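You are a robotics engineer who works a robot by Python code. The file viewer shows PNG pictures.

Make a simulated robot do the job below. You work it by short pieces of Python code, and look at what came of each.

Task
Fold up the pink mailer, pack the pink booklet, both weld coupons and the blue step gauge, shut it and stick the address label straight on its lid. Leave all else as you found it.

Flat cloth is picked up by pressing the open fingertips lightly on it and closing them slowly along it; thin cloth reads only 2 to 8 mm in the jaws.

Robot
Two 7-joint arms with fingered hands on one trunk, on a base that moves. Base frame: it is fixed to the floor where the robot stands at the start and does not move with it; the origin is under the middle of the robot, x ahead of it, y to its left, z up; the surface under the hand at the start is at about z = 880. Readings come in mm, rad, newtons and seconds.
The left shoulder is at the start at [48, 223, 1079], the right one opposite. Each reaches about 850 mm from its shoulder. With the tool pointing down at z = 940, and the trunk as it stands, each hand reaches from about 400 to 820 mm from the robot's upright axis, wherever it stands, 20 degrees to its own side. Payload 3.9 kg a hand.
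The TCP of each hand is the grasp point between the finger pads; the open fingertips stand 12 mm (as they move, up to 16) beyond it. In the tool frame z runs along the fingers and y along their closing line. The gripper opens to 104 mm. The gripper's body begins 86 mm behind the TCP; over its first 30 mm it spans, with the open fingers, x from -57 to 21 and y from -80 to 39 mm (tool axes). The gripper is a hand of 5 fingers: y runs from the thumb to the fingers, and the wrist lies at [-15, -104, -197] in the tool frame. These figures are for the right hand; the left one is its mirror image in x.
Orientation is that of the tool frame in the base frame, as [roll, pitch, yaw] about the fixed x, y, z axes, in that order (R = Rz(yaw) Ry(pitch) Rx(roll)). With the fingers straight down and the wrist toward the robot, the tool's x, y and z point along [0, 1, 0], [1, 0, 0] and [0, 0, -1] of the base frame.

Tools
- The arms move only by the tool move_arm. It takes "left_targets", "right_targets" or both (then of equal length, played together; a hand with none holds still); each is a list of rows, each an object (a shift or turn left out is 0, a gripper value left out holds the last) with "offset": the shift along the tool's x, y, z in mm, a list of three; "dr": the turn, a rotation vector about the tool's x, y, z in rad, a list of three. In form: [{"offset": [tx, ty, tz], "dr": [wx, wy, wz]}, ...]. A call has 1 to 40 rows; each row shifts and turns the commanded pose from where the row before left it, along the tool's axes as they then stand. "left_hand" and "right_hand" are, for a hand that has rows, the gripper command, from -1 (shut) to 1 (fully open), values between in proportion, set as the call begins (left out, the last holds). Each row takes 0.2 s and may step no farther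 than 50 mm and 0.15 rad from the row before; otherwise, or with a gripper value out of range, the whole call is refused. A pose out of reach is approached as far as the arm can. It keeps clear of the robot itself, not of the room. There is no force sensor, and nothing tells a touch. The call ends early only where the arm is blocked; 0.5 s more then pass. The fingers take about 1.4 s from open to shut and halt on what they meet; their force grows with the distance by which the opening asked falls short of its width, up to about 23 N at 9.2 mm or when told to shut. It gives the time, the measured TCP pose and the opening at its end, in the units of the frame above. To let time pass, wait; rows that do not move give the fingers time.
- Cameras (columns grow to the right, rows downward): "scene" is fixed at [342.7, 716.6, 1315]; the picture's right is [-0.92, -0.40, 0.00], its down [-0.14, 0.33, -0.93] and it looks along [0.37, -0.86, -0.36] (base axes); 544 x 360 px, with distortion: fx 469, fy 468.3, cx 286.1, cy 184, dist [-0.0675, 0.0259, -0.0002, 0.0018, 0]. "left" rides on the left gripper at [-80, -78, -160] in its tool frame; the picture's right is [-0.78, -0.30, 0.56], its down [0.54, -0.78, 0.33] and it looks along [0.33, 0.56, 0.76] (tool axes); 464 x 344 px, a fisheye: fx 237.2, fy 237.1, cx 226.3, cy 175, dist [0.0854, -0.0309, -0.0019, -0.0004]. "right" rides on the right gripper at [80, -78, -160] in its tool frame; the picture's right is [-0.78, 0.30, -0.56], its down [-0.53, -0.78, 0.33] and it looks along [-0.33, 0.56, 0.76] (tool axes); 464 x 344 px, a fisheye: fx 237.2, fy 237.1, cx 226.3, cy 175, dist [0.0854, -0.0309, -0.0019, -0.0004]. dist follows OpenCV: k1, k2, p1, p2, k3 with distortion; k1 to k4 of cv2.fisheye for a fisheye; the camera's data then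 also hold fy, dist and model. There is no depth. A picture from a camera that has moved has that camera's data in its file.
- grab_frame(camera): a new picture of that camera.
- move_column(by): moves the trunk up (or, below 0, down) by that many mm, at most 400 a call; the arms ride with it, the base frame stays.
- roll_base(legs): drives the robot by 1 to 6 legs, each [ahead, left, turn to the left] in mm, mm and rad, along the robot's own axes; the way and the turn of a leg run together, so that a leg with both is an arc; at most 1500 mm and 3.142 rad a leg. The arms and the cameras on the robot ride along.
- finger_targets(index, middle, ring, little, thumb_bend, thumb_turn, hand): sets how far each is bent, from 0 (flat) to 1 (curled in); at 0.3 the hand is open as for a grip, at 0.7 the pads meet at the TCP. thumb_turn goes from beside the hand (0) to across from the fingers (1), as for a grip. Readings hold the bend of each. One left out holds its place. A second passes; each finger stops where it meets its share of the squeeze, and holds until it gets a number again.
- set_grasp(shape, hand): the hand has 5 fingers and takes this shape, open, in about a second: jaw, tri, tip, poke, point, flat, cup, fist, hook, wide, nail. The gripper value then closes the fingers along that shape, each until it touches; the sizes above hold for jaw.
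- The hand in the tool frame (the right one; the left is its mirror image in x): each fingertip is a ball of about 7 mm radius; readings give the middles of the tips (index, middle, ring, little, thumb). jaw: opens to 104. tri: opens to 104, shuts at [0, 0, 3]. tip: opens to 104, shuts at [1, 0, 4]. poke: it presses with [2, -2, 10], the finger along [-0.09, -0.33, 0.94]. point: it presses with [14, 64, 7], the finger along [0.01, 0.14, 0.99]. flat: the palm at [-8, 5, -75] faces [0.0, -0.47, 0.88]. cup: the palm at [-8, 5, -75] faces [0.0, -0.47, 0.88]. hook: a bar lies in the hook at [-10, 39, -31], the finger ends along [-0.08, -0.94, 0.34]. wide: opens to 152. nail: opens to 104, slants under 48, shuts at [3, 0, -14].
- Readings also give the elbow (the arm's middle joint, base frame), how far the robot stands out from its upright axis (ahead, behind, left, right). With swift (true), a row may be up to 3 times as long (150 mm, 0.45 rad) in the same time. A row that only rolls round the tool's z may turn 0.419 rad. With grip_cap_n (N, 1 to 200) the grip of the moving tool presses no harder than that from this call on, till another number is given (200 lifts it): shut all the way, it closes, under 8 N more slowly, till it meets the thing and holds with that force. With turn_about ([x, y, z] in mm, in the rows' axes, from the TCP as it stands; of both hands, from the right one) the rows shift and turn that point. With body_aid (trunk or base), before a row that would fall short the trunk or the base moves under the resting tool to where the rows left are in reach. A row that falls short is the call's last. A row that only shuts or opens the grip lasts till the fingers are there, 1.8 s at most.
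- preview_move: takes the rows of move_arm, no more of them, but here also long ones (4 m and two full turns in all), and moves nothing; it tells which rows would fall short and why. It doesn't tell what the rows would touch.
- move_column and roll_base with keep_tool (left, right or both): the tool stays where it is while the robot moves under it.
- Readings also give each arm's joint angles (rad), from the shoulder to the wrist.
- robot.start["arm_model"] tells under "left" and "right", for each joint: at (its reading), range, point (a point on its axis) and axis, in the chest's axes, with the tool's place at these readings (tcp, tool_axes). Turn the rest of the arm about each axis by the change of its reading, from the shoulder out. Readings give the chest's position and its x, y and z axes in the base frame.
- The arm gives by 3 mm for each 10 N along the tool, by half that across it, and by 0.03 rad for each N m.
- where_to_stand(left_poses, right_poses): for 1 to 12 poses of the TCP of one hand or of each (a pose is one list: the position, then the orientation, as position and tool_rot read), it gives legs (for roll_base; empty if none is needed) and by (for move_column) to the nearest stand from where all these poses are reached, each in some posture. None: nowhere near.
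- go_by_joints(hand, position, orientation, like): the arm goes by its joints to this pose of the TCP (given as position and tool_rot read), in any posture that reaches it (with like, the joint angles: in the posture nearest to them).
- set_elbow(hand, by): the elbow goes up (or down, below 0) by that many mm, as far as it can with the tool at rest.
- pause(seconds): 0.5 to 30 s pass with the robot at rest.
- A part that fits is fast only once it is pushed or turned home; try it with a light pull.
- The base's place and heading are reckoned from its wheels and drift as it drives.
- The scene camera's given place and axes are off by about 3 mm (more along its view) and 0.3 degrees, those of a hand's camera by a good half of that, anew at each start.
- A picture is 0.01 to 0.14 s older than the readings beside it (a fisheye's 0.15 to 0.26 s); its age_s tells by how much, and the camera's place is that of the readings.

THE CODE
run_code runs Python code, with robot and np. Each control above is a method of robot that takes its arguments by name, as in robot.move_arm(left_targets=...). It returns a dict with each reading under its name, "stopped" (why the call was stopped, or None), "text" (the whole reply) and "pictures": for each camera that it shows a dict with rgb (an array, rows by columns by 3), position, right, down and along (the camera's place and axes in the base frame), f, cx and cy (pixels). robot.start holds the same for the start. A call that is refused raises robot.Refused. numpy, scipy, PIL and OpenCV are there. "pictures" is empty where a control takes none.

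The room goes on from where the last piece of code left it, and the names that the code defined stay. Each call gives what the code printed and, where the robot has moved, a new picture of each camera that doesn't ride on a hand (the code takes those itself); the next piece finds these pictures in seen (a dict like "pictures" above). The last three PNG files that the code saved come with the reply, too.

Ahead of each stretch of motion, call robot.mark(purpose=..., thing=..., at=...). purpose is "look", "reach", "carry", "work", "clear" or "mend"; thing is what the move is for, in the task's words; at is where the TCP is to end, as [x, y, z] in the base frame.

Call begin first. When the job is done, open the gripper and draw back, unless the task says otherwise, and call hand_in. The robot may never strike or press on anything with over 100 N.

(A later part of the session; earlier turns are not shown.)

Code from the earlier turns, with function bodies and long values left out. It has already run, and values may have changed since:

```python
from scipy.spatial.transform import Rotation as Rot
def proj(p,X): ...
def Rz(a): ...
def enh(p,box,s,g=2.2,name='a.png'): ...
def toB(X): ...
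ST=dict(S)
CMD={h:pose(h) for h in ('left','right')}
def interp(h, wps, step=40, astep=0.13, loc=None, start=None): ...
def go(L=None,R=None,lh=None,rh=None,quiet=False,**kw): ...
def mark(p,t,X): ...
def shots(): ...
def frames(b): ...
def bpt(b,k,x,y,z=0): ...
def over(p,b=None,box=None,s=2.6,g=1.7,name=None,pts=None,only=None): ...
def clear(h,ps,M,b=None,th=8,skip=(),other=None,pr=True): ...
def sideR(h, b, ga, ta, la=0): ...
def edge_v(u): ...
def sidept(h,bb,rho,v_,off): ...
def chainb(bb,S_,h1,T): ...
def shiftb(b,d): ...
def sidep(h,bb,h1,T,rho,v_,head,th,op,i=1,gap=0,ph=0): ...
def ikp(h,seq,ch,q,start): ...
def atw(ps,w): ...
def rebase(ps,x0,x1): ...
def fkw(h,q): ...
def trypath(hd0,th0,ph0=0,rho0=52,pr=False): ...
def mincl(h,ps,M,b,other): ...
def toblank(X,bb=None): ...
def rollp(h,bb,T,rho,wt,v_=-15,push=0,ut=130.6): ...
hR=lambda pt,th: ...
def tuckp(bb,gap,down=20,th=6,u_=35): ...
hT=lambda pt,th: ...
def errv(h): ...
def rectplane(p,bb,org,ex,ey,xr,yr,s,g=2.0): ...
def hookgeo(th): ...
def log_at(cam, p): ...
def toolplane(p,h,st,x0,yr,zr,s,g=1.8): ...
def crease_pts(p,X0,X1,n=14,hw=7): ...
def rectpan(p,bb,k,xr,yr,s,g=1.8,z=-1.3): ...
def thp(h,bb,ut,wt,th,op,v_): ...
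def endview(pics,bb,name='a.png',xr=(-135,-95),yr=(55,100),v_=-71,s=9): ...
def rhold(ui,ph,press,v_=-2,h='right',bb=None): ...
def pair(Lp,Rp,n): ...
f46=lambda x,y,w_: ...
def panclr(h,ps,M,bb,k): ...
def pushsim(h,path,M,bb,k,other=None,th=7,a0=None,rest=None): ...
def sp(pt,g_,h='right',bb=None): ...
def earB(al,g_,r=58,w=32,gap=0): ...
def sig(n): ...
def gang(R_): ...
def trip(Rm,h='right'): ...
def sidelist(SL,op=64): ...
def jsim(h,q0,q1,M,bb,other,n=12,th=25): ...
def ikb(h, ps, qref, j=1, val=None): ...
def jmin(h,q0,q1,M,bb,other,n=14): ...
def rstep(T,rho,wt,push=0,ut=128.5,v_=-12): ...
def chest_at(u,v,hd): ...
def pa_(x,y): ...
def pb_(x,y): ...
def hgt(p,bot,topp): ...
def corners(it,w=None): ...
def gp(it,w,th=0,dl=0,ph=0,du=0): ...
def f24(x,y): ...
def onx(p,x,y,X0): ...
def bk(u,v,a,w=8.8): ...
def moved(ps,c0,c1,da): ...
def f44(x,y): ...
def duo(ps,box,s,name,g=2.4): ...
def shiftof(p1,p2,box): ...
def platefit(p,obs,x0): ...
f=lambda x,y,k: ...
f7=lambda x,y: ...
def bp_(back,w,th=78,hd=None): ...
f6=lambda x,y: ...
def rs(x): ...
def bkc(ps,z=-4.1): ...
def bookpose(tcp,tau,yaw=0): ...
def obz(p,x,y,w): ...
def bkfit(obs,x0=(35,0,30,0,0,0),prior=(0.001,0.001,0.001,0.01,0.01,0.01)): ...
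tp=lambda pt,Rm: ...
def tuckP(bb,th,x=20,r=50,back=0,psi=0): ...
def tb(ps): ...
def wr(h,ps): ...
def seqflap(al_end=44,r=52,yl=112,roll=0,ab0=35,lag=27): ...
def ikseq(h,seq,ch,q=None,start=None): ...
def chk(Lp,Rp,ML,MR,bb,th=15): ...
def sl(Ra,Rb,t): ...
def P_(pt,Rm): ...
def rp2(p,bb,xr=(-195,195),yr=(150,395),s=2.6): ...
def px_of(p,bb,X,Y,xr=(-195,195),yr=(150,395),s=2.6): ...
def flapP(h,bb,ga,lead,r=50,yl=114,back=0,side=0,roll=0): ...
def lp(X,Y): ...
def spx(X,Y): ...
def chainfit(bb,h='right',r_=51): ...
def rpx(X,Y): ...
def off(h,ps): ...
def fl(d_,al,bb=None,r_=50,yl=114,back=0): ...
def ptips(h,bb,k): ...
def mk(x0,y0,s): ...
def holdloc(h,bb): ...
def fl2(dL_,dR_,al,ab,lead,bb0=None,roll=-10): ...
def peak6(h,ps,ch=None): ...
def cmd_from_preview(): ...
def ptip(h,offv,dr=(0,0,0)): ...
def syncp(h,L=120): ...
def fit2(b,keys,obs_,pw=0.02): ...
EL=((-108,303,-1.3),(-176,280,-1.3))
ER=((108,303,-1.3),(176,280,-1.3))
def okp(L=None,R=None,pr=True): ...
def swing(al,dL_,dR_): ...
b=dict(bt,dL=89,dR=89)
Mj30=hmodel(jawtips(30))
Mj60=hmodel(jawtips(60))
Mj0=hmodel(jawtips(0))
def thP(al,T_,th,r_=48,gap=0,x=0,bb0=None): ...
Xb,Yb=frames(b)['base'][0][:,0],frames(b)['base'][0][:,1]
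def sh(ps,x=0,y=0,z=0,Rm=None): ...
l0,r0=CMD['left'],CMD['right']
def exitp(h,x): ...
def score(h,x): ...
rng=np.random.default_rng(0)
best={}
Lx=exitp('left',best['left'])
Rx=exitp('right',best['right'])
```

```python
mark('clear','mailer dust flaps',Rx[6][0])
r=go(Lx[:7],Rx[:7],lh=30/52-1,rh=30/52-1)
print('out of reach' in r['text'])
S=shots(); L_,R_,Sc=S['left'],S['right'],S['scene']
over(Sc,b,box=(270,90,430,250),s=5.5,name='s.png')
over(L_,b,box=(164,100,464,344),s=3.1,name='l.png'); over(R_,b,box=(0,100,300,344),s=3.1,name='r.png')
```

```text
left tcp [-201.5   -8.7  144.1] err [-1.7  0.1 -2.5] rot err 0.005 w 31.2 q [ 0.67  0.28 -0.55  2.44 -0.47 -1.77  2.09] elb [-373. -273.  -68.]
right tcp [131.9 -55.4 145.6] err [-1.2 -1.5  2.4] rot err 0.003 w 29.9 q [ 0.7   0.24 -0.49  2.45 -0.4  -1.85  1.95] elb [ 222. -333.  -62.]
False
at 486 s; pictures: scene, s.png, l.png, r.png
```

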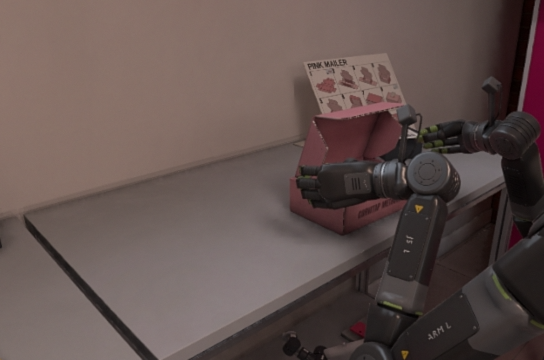

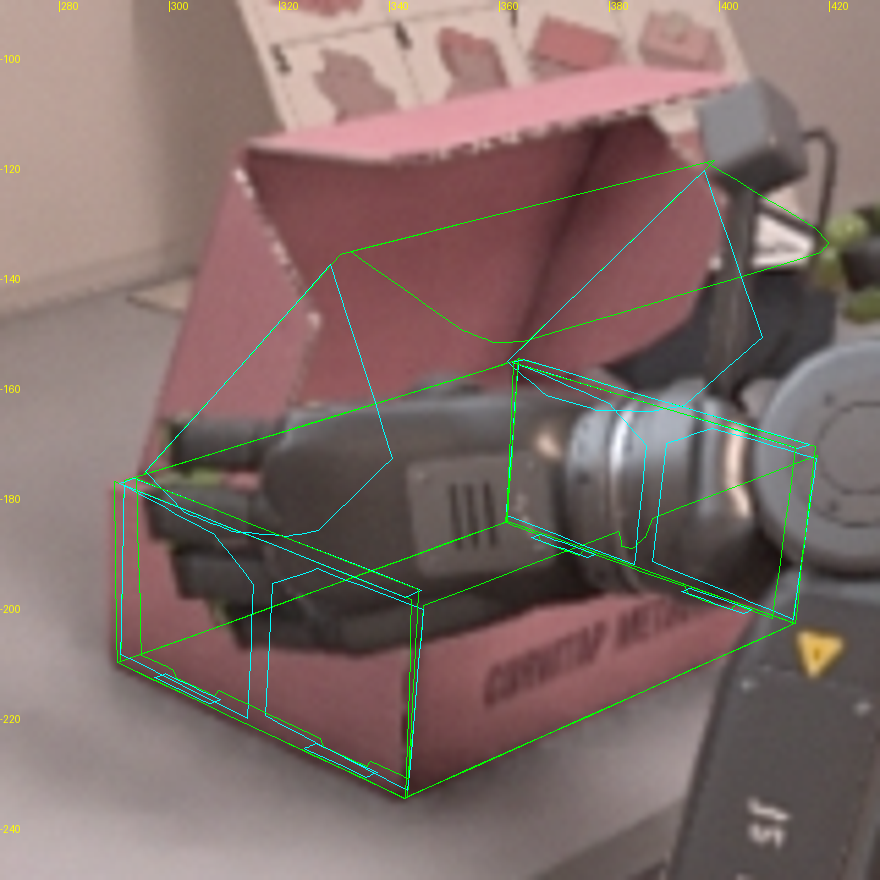

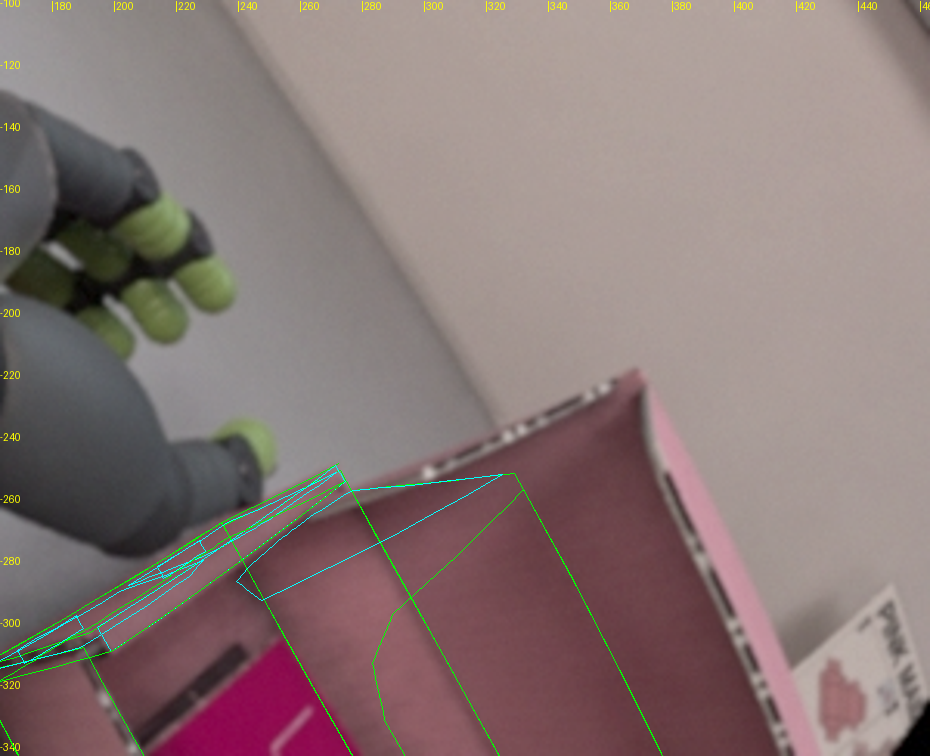

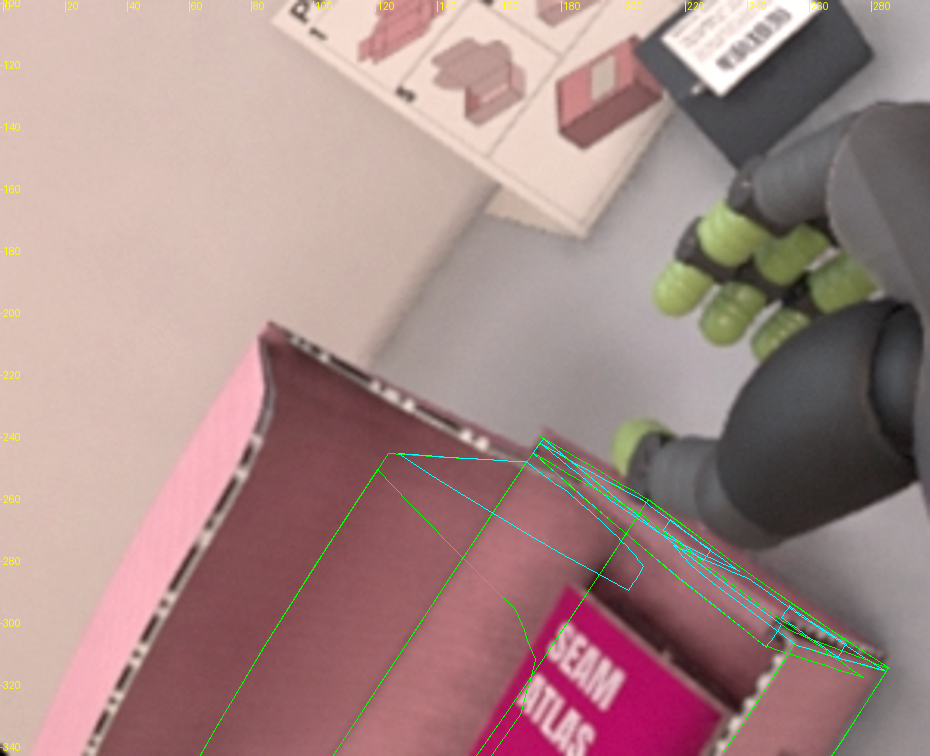

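```python
lq=mk(164,100,3.1); rq=mk(0,100,3.1); sq_=mk(270,90,5.5)
ob=[(L_,'lid',-108,309.6,*lq(637,377)),(L_,'dL',-176,280,*lq(428,477)),(L_,'dL',*EL,*lq(560,410)),(L_,'T',None,380,*lq(730,620)),(L_,'lid',None,157.6,*lq(420,620)),(L_,'base',None,78.6,*lq(265,600)),
    (R_,'lid',108,309.6,*rq(270,332)),(R_,'dR',176,280,*rq(483,447)),(R_,'dR',*ER,*rq(340,365)),(R_,'T',None,380,*rq(170,615)),(R_,'lid',None,157.6,*rq(440,590)),(R_,'base',None,78.6,*rq(600,555)),(R_,'F',None,-155.1,*rq(735,725)),
    (Sc,'base',-119.5,-78.6,*sq_(403,797)),(Sc,'base',-119.5,78.6,*sq_(117,662)),(Sc,'lid',-108,309.6,*sq_(243,153)),(Sc,'dL',-176,280,*sq_(316,322))]
bt=fit2(dict(b,lid=19,dL=68,dR=68),['u','v','yaw','lid','T','dL','dR','B'],ob)
over(Sc,bt,box=(270,90,430,250),s=5.5,name='s.png')
over(L_,bt,box=(164,180,464,344),s=3.3,name='l.png'); over(R_,bt,box=(0,180,300,344),s=3.3,name='r.png')
```

```text
{'u': -23.9, 'v': 22.4, 'yaw': -8.2, 'lid': 18.3, 'T': 65.2, 'dL': 80.4, 'dR': 79.8, 'B': 92.8} [0.4, -0.1, -0.7, -0.2, 0.0, -1.7, 1.4, 1.0, -1.2, -0.5, 0.7, 0.2, -0.4, 1.7, -0.2, -2.2, 0.4, -0.3, -0.6, -0.0, -0.5, 0.7, -1.5, 1.3, -0.6]
at 486 s; pictures: s.png, l.png, r.png
```

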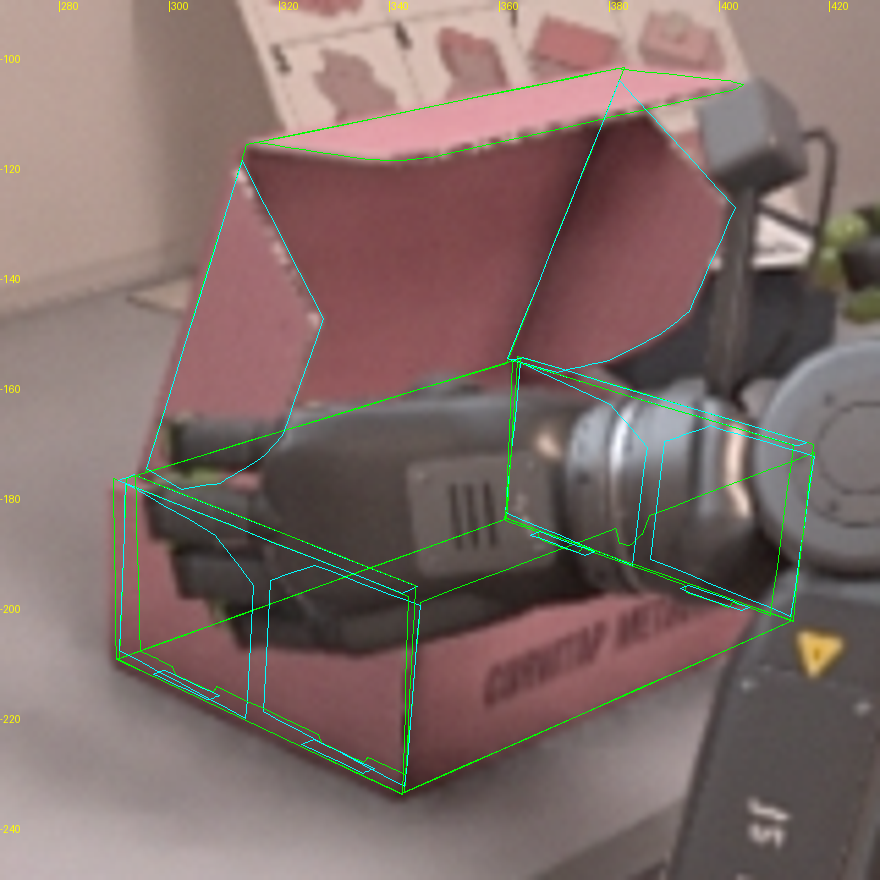

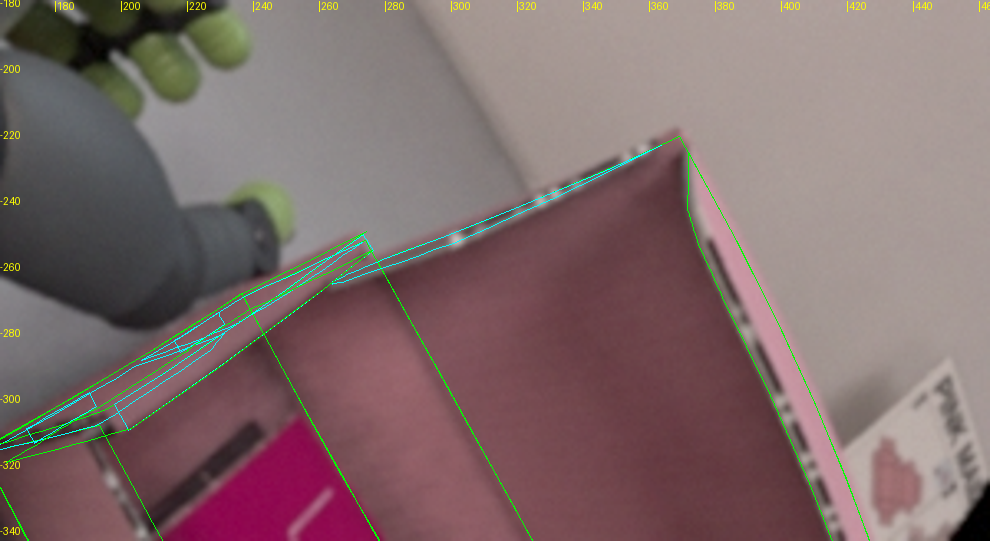

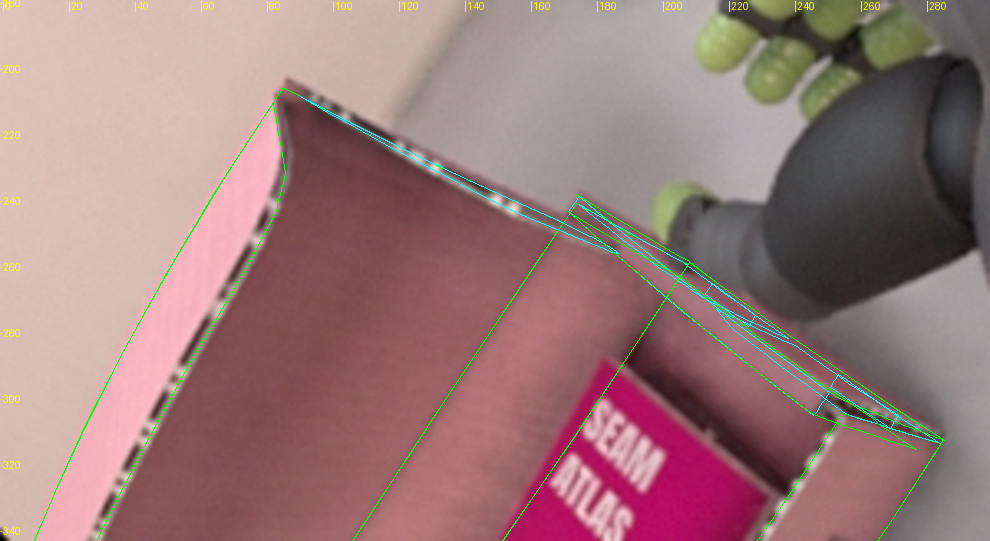

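```python
enh(L_,(235,230,325,290),10.5,2.0,'l.png'); enh(R_,(135,222,225,282),10.5,1.5,'r.png'); enh(Sc,(345,135,405,175),15,1.9,'s.png')
for h,k,p,s in (('left','dL',L_,-1),('right','dR',R_,1)):
    for r_,y in [(0,160),(12,163),(24,168),(34,176),(44,187),(61,212),(68,228)]:
        X=bpt(bt,k,s*(108+r_),y,-2.6); print(k,r_,toblank(toB(X[None]),bt)[0].round(1),proj(p,X)[0].round(1),proj(Sc,X)[0].round(1))
```

```text
dL 0 [-110.6   74.3   80.8] [278.2 256.6] [295.1 174.8]
dL 12 [-112.6   62.2   79.3] [272.8 258.8] [298.2 177.1]
dL 24 [-114.6   49.3   79.8] [267.9 260.8] [301.5 178.7]
dL 34 [-116.3   37.3   83.7] [265.2 262. ] [304.8 178.7]
dL 44 [-117.9   24.1   90.4] [263.5 262.8] [308.5 177.5]
dL 61 [-120.8   -0.5  107.7] [263.3 263.3] [315.9 173. ]
dL 68 [-122.   -12.7  120.1] [266.2 262.5] [319.8 168.9]
dR 0 [110.6  74.3  80.8] [170.  244.9] [362.4 154.4]
dR 12 [112.7  62.2  79.4] [175.6 247.6] [366.7 156. ]
dR 24 [114.8  49.4  79.8] [180.7 250.1] [371.4 156.8]
dR 34 [116.6  37.3  83.7] [183.9 251.7] [375.8 156.3]
dR 44 [118.3  24.2  90.4] [186.2 252.9] [380.8 154.8]
dR 61 [121.3  -0.4 107.7] [188.  254.1] [390.4 149.9]
dR 68 [122.6 -12.6 120.2] [186.3 253.7] [395.4 145.8]
at 486 s; pictures: l.png, r.png, s.png
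```

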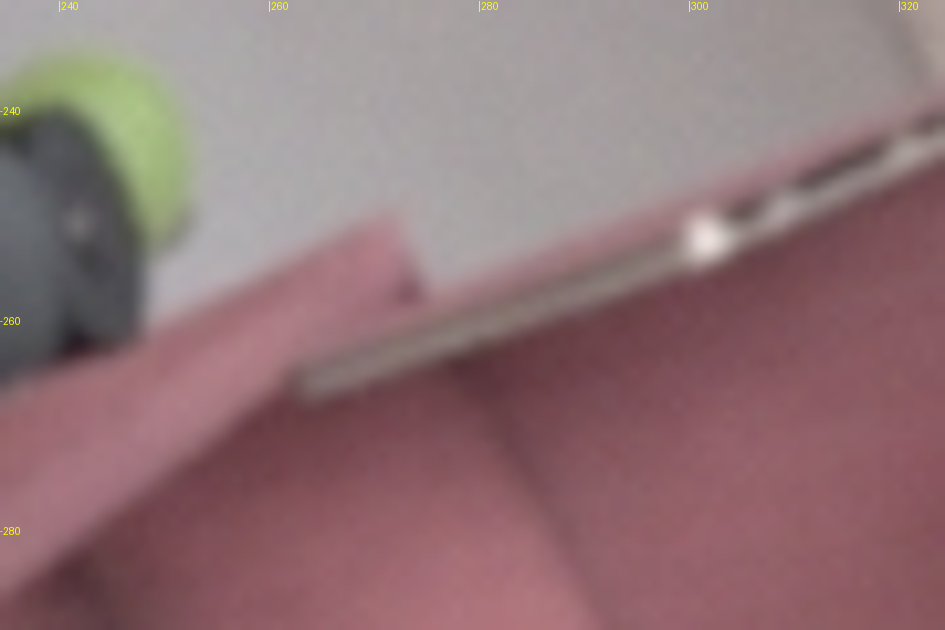

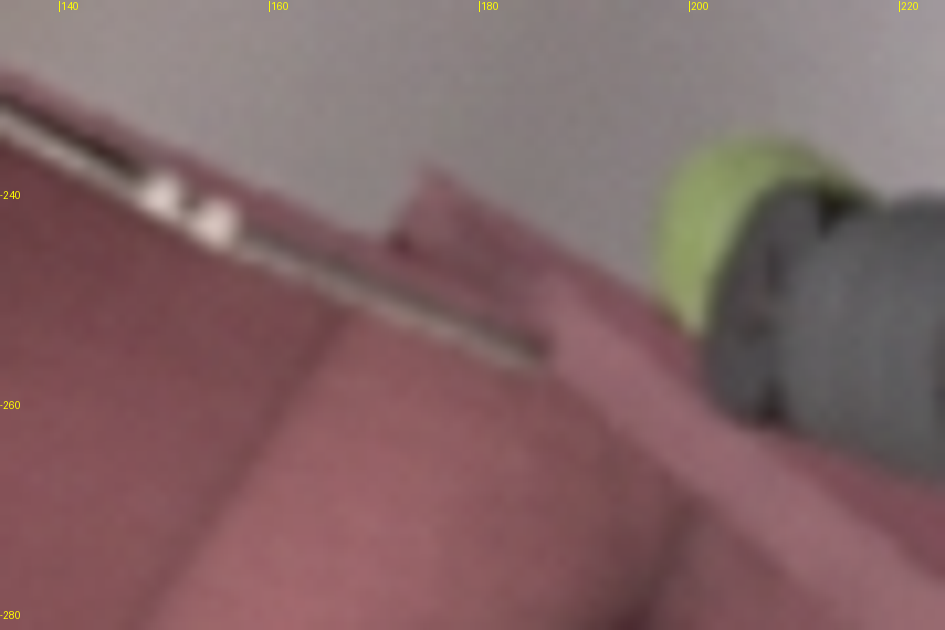

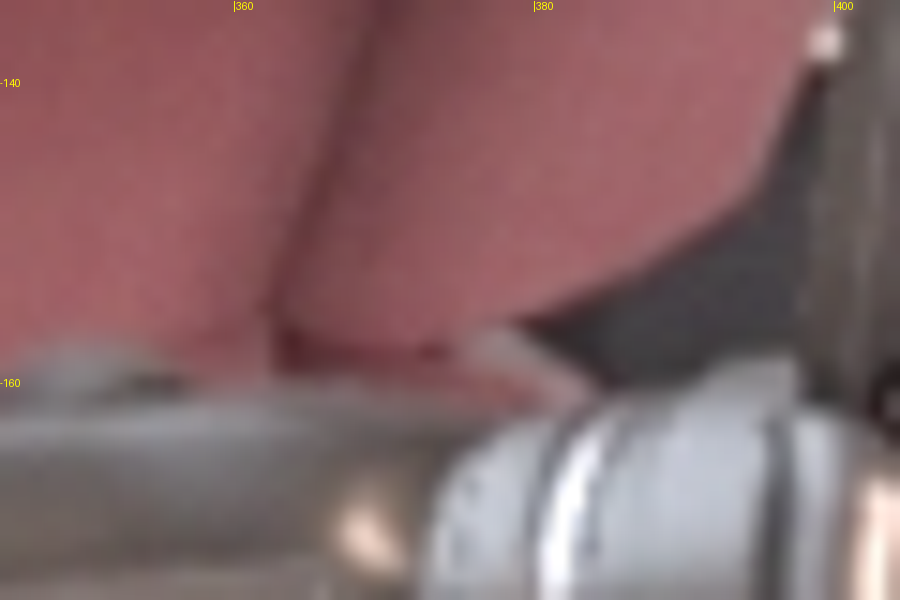

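```python
b=dict(bt); Xb,Yb=frames(b)['base'][0][:,0],frames(b)['base'][0][:,1]
syncp('left'); syncp('right')
XP=5; A0=b['lid']+b['B']-90
ps=sp((-25,98,52),(30,24,0),'left')
for _ in range(3):
    d=panclr('left',ps,Mj0,b,'B')[0]; ps=(ps[0]-d*Yb,ps[1])
STOP=ps; print(tb(ps),wr('left',ps),panclr('left',ps,Mj0,b,'B')[1:],clear('left',ps,Mj0,b,14))
l0,r0=CMD['left'],CMD['right']
Lp=interp('left',[P_((-205,10,150),sl(l0[1],STOP[1],.3)),P_((-190,100,110),sl(l0[1],STOP[1],.75)),P_((-110,135,70),STOP[1]),sh(STOP,0,16,0)],step=40)
C0=thP(A0,b['T'],8,gap=22,x=XP)[1]
Rp=interp('right',[P_((190,-35,215),sl(r0[1],C0[1],.3)),P_((150,-15,275),sl(r0[1],C0[1],.7)),C0],step=40)
chk(Lp,Rp,Mj30,Mj60,b,16); print([wr('left',p)[1] for p in Lp],[wr('right',p)[1] for p in Rp]); okp(Lp,Rp)
```

```text
left n 9 res 1.4 cmd shift [ 0.3  0.2 -0.6] rot [-0.1 -0.  -0.1] true err [-1.9 -0.2 -1.8] [-0.  -0.  -0.1]
right n 9 res 1.3 cmd shift [ 0.2 -0.   0.2] rot [-0.1 -0.   0.1] true err [-1.4 -1.4  2.2] [ 0.2  0.1 -0. ]
[-25.  96.  52.] (array([-225.,   81.,  150.]), 603) ('tt', array([-25.4444934 , 130.87849219, -11.1       ])) ['B/tt 0', 'B/th 1', 'lid/th 4', 'table/t3 12', 'table/f3 13']
0 [-178.  -39.  147.] [] | [172. -49. 161.] []
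1 [-187.  -23.  148.] [] | [178. -44. 179.] []
2 [-196.   -6.  149.] [] | [184. -40. 197.] []
3 [-205.   10.  150.] [] | [190. -35. 215.] []
4 [-202.   25.  143.] [] | [183. -32. 225.] []
5 [-200.   40.  137.] [] | [177. -28. 235.] []
6 [-197.   55.  130.] [] | [170. -25. 245.] []
7 [-195.   70.  123.] [] | [163. -22. 255.] []
8 [-192.   85.  117.] [] | [157. -18. 265.] []
9 [-190.  100.  110.] [] | [150. -15. 275.] []
10 [-170.  109.  100.] [] | [114.  -8. 273.] []
11 [-150.  117.   90.] [] | [ 78.  -2. 271.] []
12 [-130.  126.   80.] [] | [ 41.   5. 269.] []
13 [-110.  135.   70.] [] | [  5.  11. 267.] []
14 [-82. 127.  64.] [] | [  5.  11. 267.] []
15 [-53. 119.  58.] ['B/tt 10', 'B/th 12', 'table/t3 15'] | [  5.  11. 267.] []
16 [-25. 112.  52.] ['B/tt 2', 'B/th 4', 'lid/th 12', 'table/t3 9', 'table/f3 11'] | [  5.  11. 267.] []
[266, 280, 301, 330, 359, 392, 427, 464, 503, 542, 567, 593, 620, 648, 637, 627, 619] [257, 264, 276, 292, 307, 323, 341, 359, 379, 399, 422, 448, 477, 508]
17 rows: left hand would fall short: row 14 (row 14: the arm is stretched; short by 11.0 mm and 0.052 rad; another posture of the arm reaches the last pose; with body_aid the robot looks for a place from which the rows are in reach)
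at 486 s; pictures: scene
```

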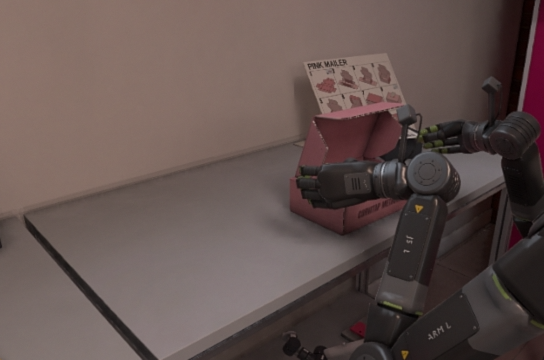

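```python
res=[]
for ga in (25,35,45,55):
  for ta in (8,13,18,23):
    for la in (-20,0,20):
        ps=sp((-20,98,54),(ga,ta,la),'left')
        for _ in range(3):
            d=panclr('left',ps,Mj0,b,'B')[0]; ps=(ps[0]-d*Yb,ps[1])
        c=panclr('left',ps,Mj0,b,'B'); cl=[x for x in clear('left',ps,Mj0,b,25) if not x.startswith(('B/','base','eB'))]
        w_=wr('left',ps)
        if w_[1]<=588: res.append((round(c[2][0]),ga,ta,la,w_[1],tb(ps),c[1],round(c[2][1]-78.6),cl))
res.sort(key=lambda x:-x[0])
for x in res[:12]: print(x)
```

```text
(-17, 55, 18, 20, 587, array([-20.,  95.,  54.]), 'tt', 55, ['lid/th 2', 'lid/wrist 6', 'T/wrist 8', 'dL/wrist 8', 'dL/palm 13'])
(-18, 25, 18, 20, 579, array([-20.,  95.,  54.]), 'tt', 56, ['lid/th 1', 'lid/palm 10', 'dL/palm 9', 'dL/wrist 9', 'oL/palm -4', 'oL/wrist 14', 'sL/palm -1', 'sL/wrist 14', 'iL/palm 7', 'iL/th 18', 'table/t3 13', 'table/f3 13'])
(-18, 35, 18, 20, 579, array([-20.,  95.,  54.]), 'tt', 56, ['lid/th 1', 'lid/wrist 4', 'dL/wrist 4', 'dL/palm 8', 'oL/palm 7', 'sL/palm 7', 'iL/palm 12', 'table/t3 19', 'table/f3 20'])
(-18, 45, 18, 20, 582, array([-20.,  95.,  54.]), 'tt', 56, ['lid/th 2', 'lid/wrist 2', 'dL/wrist 3', 'dL/palm 8', 'oL/palm 19', 'sL/palm 20', 'iL/palm 21'])
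(-20, 35, 18, 0, 579, array([-20.,  96.,  54.]), 'tt', 54, ['lid/th -0', 'lid/wrist 10', 'dL/wrist 10', 'dL/th 12', 'oL/palm 5', 'oL/wrist 17', 'sL/palm 7', 'sL/wrist 17', 'iL/palm 13', 'iL/th 22', 'table/t3 17', 'table/f3 20'])
(-20, 45, 18, 0, 579, array([-20.,  96.,  54.]), 'tt', 54, ['lid/th 0', 'lid/wrist 5', 'dL/wrist 5', 'dL/palm 16', 'oL/palm 17', 'sL/palm 17', 'iL/palm 21', 'table/t3 23'])
(-20, 55, 18, 0, 581, array([-20.,  96.,  54.]), 'tt', 54, ['lid/th 1', 'lid/wrist 4', 'T/wrist 23', 'dL/wrist 5', 'dL/palm 19'])
(-27, 55, 13, 20, 569, array([-20.,  96.,  54.]), 'th', 74, ['lid/wrist -10', 'lid/th 0', 'T/wrist -7', 'dL/wrist -6', 'dL/palm 4', 'sL/palm 25'])
(-32, 55, 8, 20, 554, array([-20.,  98.,  54.]), 'th', 84, ['lid/wrist -21', 'lid/palm -5', 'T/wrist -18', 'dL/wrist -17', 'dL/palm -3', 'oL/palm 25', 'sL/palm 22', 'iL/palm 23'])
(-37, 45, 8, 20, 549, array([-20.,  99.,  54.]), 'th', 81, ['lid/wrist -18', 'lid/palm -7', 'T/wrist 7', 'dL/wrist -18', 'dL/palm -7', 'oL/palm 9', 'sL/palm 9', 'iL/palm 11'])
(-37, 55, 8, 0, 550, array([-20., 101.,  54.]), 'th', 80, ['lid/wrist -15', 'lid/th -0', 'T/cam 6', 'T/wrist 7', 'dL/wrist -14', 'dL/palm 4'])
(-38, 45, 13, 20, 564, array([-20.,  96.,  54.]), 'th', 82, ['lid/wrist -9', 'lid/palm -0', 'T/wrist 14', 'dL/wrist -8', 'dL/palm -0', 'oL/palm 13', 'sL/palm 14', 'iL/palm 15'])
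at 486 s; pictures: none, as the robot has not moved
```

```python
ps=sp((-20,98,54),(38,20,0),'left')
for _ in range(3):
    d=panclr('left',ps,Mj0,b,'B')[0]; ps=(ps[0]-d*Yb,ps[1])
STOP=ps; print(tb(ps),wr('left',ps),clear('left',ps,Mj0,b,14))
Rm1=sideR('left',b,32,-22,0); Rm2=sideR('left',b,38,5,0)
Lp=interp('left',[P_((-200,10,145),sl(l0[1],Rm1,.45)),P_((-170,100,95),Rm1),P_((-105,114,66),Rm2),sh(STOP,-6,10,2)],step=42)
Rp=interp('right',[P_((190,-35,215),sl(r0[1],C0[1],.3)),P_((150,-15,275),sl(r0[1],C0[1],.7)),C0],step=40)
chk(Lp,Rp,Mj0,Mj60,b,16); print([wr('left',p)[1] for p in Lp])
mL=min(mincl('left',p,Mj0,b,None) for p in Lp); mR=min(mincl('right',p,Mj60,b,None) for p in Rp); print(mL,mR)
ok=okp(Lp,Rp)
if ok and mL>=7 and mR>=12:
    mark('reach','mailer lid and back wall',C0[0])
    r=go(Lp,Rp,lh=-1,rh=60/52-1)
    print('out of reach' in r['text'])
    S=shots(); L_,R_,Sc=S['left'],S['right'],S['scene']
    over(Sc,b,box=(240,50,440,250),s=4.5,name='s.png')
    over(L_,b,s=2,name='l.png'); over(R_,b,s=2,name='r.png')
```

```text
[-20.  96.  54.] (array([-203.,   65.,  178.]), 586) ['B/tt 0', 'B/th 1', 'lid/th 2', 'lid/wrist 12', 'dL/wrist 11', 'oL/palm 10', 'sL/palm 12']
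0 [-177.  -39.  146.] [] | [172. -49. 161.] []
1 [-185.  -23.  145.] [] | [178. -44. 179.] []
2 [-192.   -6.  145.] [] | [184. -40. 197.] []
3 [-200.   10.  145.] [] | [190. -35. 215.] []
4 [-194.   28.  135.] [] | [183. -32. 225.] []
5 [-188.   46.  125.] [] | [177. -28. 235.] []
6 [-182.   64.  115.] [] | [170. -25. 245.] []
7 [-176.   82.  105.] [] | [163. -22. 255.] []
8 [-170.  100.   95.] [] | [157. -18. 265.] []
9 [-154.  103.   88.] [] | [150. -15. 275.] []
10 [-138.  107.   80.] ['oL/tt 14', 'oL/th 16'] | [114.  -8. 273.] []
11 [-121.  111.   73.] ['B/th 14', 'eBL/th 15', 'oL/th 10', 'oL/tt 14', 'sL/th 14'] | [ 78.  -2. 271.] []
12 [-105.  114.   66.] ['B/th 15', 'eBL/th 16', 'oL/th 11', 'sL/th 14'] | [ 41.   5. 269.] []
13 [-79. 111.  63.] ['B/th 12', 'lid/th 12', 'eBL/th 15', 'dL/th 13', 'oL/th 12', 'sL/th 12', 'iL/th 13'] | [  5.  11. 267.] []
14 [-52. 108.  59.] ['B/th 11', 'B/tt 13', 'lid/th 12', 'dL/th 16'] | [  5.  11. 267.] []
15 [-26. 106.  56.] ['B/tt 10', 'B/th 11', 'lid/th 12'] | [  5.  11. 267.] []
[267, 279, 296, 317, 342, 369, 398, 428, 459, 479, 501, 526, 551, 565, 580, 596]
10.0 22.0
16 rows: every row is in reach
left tcp [-31.9 130.1  56.5] err [ 2.7 -0.5  0.5] rot err 0.001 w 0.1 q [ 1.39  0.25 -0.77  0.84  1.55 -1.22  0.45] elb [-340. -143.  114.]
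right tcp [-17.3  33.2 266.2] err [ 0.   0.5 -0.7] rot err 0.006 w 59.5 q [ 1.98  0.21 -1.13  1.42  1.   -1.79  1.05] elb [ 217. -211.  295.]
False
at 490 s; pictures: scene, s.png, l.png, r.png
```

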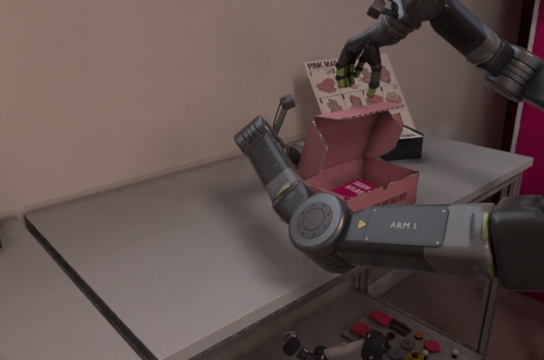

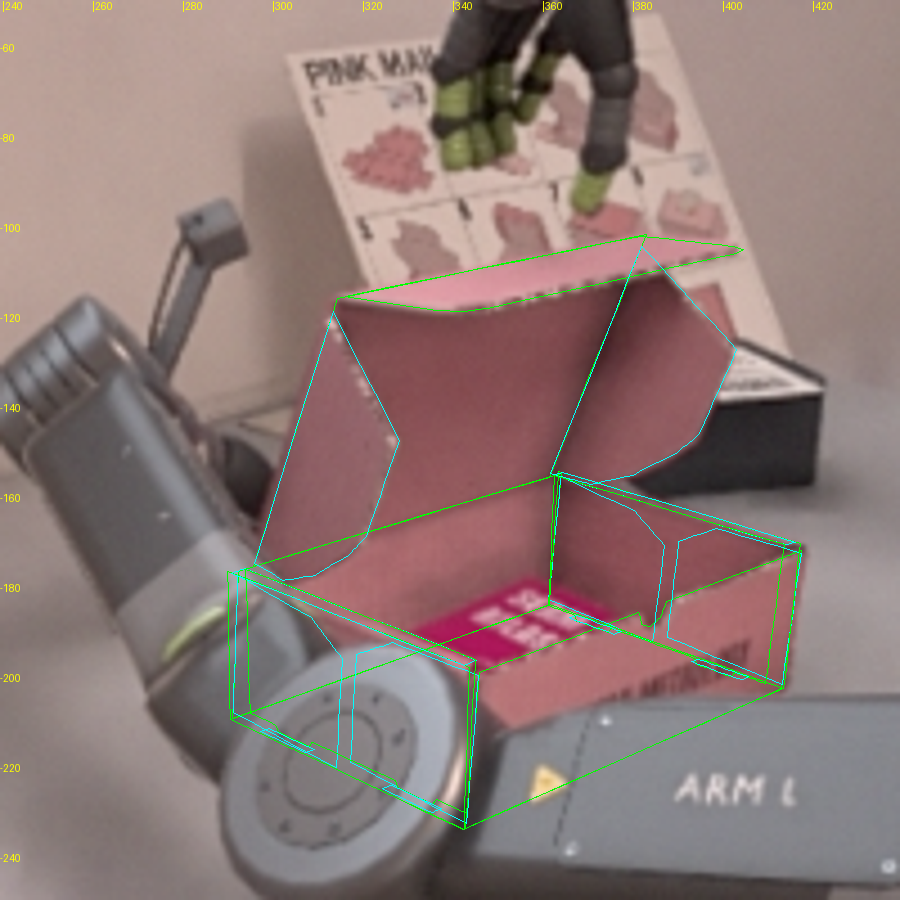

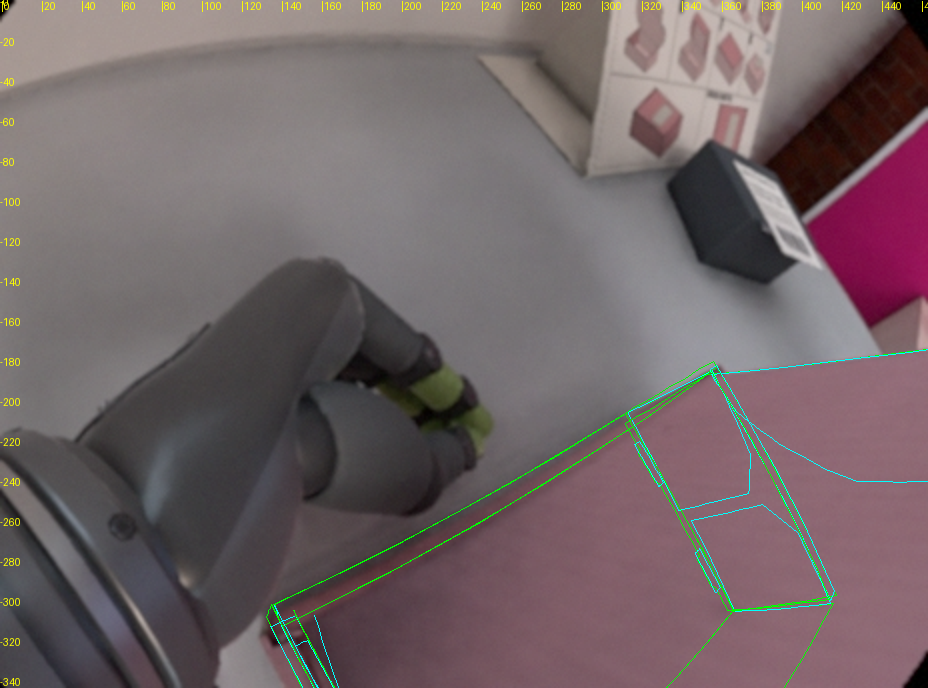

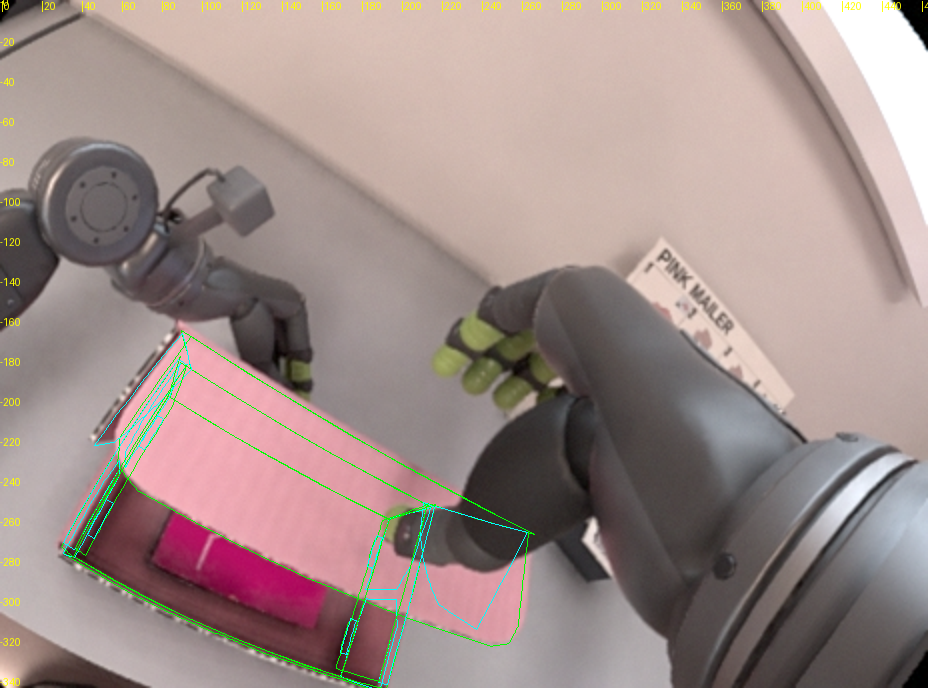

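```python
enh(Sc,(285,150,335,195),16,1.9,'s0.png')
KP=[(A0,b['T'],8),(23.5,72,10),(26,78,12),(29.5,83,15),(33,87,18),(37,90,21)]
Rp=[thP(A0,b['T'],8,gap=10,x=XP)[1]]+[thP(*k,x=XP)[1] for k in KP]
Lp=[sh(STOP,-3,5,1),sh(STOP,-2,0.5,0)]
if okp(Lp,Rp):
    mark('work','mailer lid',Rp[-1][0])
    r=go(Lp,Rp)
    S=shots(); L_,R_,Sc=S['left'],S['right'],S['scene']; bb=dict(thP(*KP[-1])[0],dL=88,dR=88)
    over(Sc,bb,box=(270,70,440,230),s=5.5,name='s.png')
    over(R_,bb,box=(0,120,300,344),s=3.2,name='r.png')
    print(ptips('right',bb,'T')[4])
```

```text
7 rows: every row is in reach
left tcp [-31.5 120.8  53.3] err [ 0.5  0.1 -0.7] rot err 0.002 w 0.1 q [ 1.36  0.27 -0.78  0.92  1.54 -1.2   0.5 ] elb [-353. -149.  106.]
right tcp [-21.3  -3.8 201.4] err [1.7 2.5 3. ] rot err 0.008 w 61.7 q [ 1.88  0.34 -1.28  1.89  0.8  -1.77  1.37] elb [ 257. -217.  262.]
[7.1, 352.4, -13.4]
at 492 s; pictures: scene, s0.png, s.png, r.png
```

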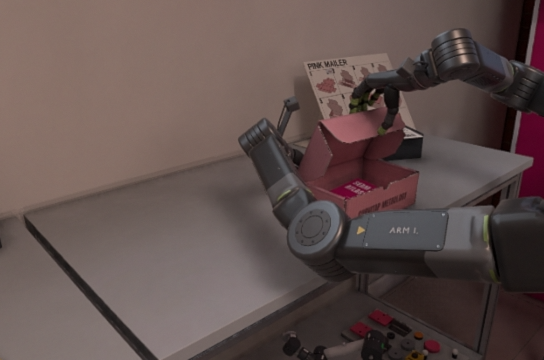

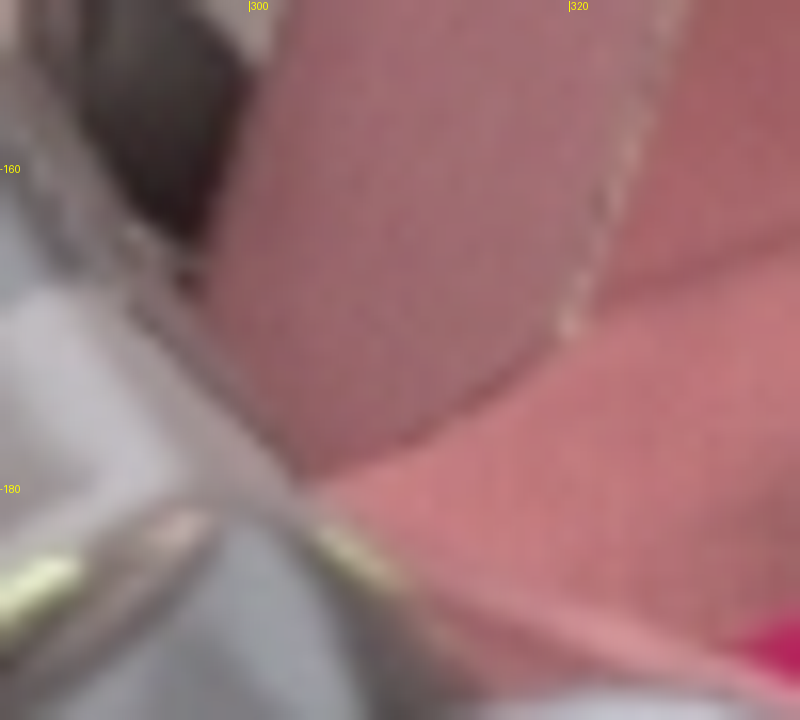

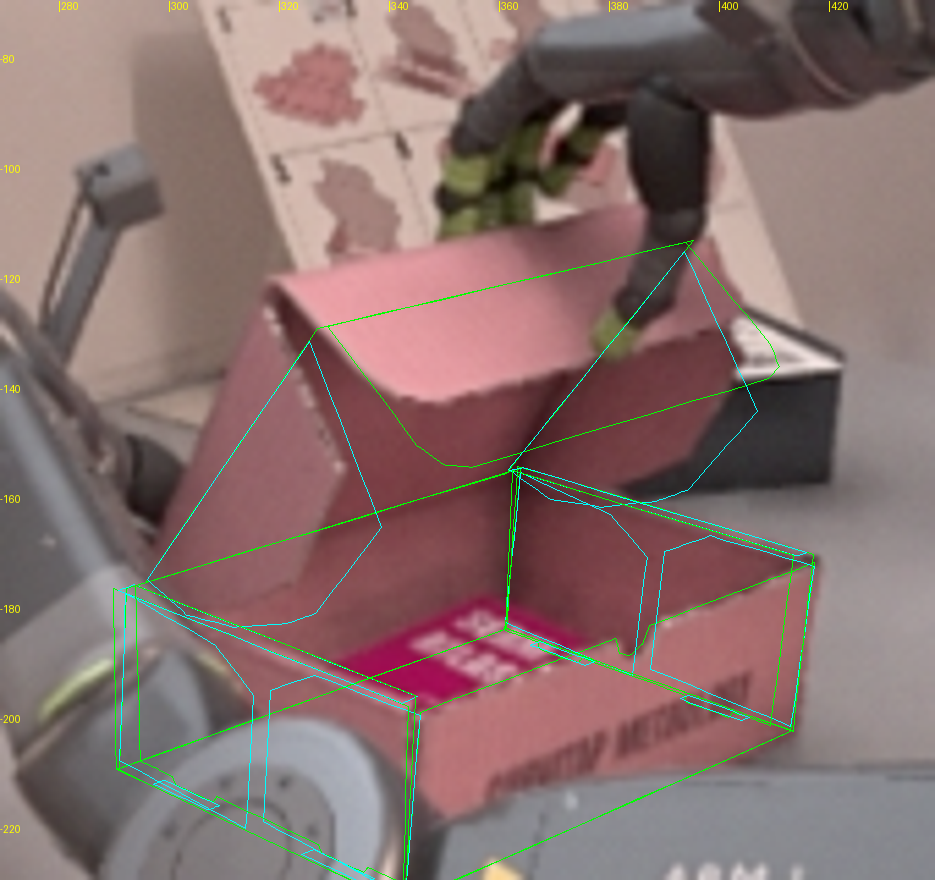

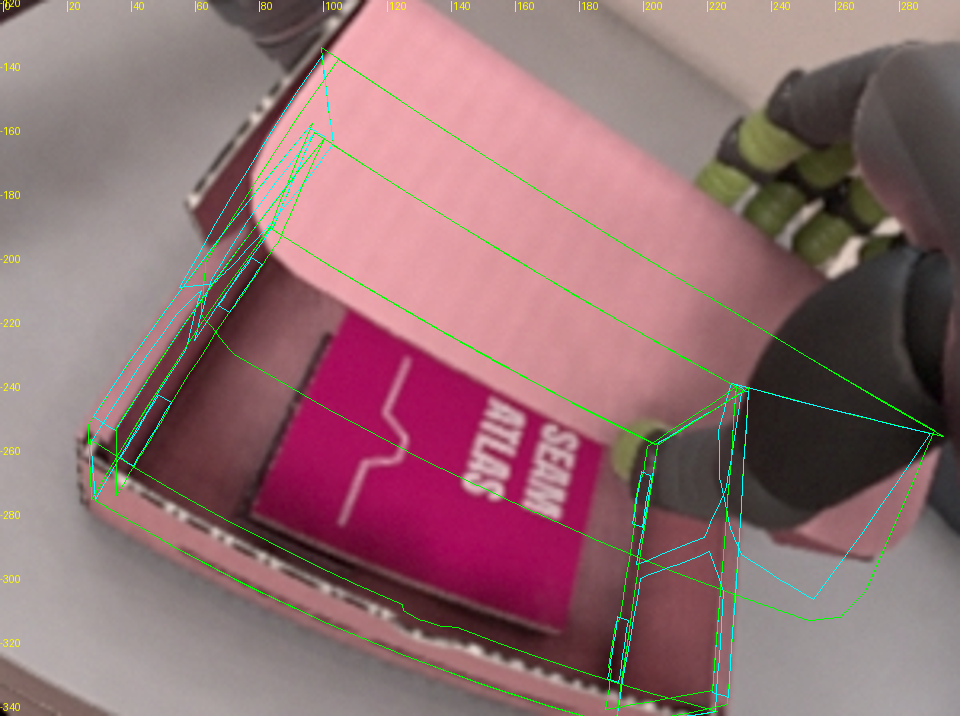

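```python
sq_=mk(270,70,5.5); rq=mk(0,120,3.2)
ob=[(Sc,'lid',-108,309.6,*sq_(272,285)),(Sc,'dL',-176,280,*sq_(342,467)),(Sc,'T',None,380,*sq_(520,380)),(Sc,'T',None,380,*sq_(690,335)),(Sc,'dL',-176,228,*sq_(298,580)),
    (R_,'dL',-176,280,*rq(192,202)),(R_,'T',None,380,*rq(450,368)),(R_,'T',None,380,*rq(800,550)),(R_,'T',None,309.6,*rq(600,118)),(R_,'F',None,-155.1,*rq(300,577)),(R_,'F',None,-155.1,*rq(560,677)),(R_,'F',-118,-155.1,*rq(92,462)),(Sc,'F',118,-155.1,*sq_(815,563))]
bt=fit2(dict(bb,lid=25,dL=82,T=90),['u','v','yaw','lid','T','dL'],ob)
print(ptips('right',bt,'T')[4],ptips('right',bt,'lid')[:4], ST['right_bend'])
over(Sc,dict(bt,dR=bt['dL']),box=(270,70,440,230),s=5.5,name='s.png')
enh(Sc,(345,125,415,175),13,2.1,'s0.png'); enh(Sc,(285,150,335,195),16,2.1,'s1.png')
```

```text
{'u': -21.6, 'v': 17.0, 'yaw': -8.7, 'lid': 24.2, 'T': 94.0, 'dL': 79.6} [3.0, -1.0, 1.7, -0.0, -0.5, -0.5, 0.5, -1.2, -1.3, 0.2, 0.6, 3.1, -2.3, 1.0, -0.9, -0.3, -2.4, 2.9, 0.4]
[4.5, 375.7, -5.8] [[-2.8, 303.1, -9.2], [14.0, 303.1, -9.4], [31.6, 306.5, -10.3], [46.4, 318.6, -12.5]] [0.45, 0.45, 0.46, 0.46, 0.48, 1.0]
at 492 s; pictures: s.png, s0.png, s1.png
```

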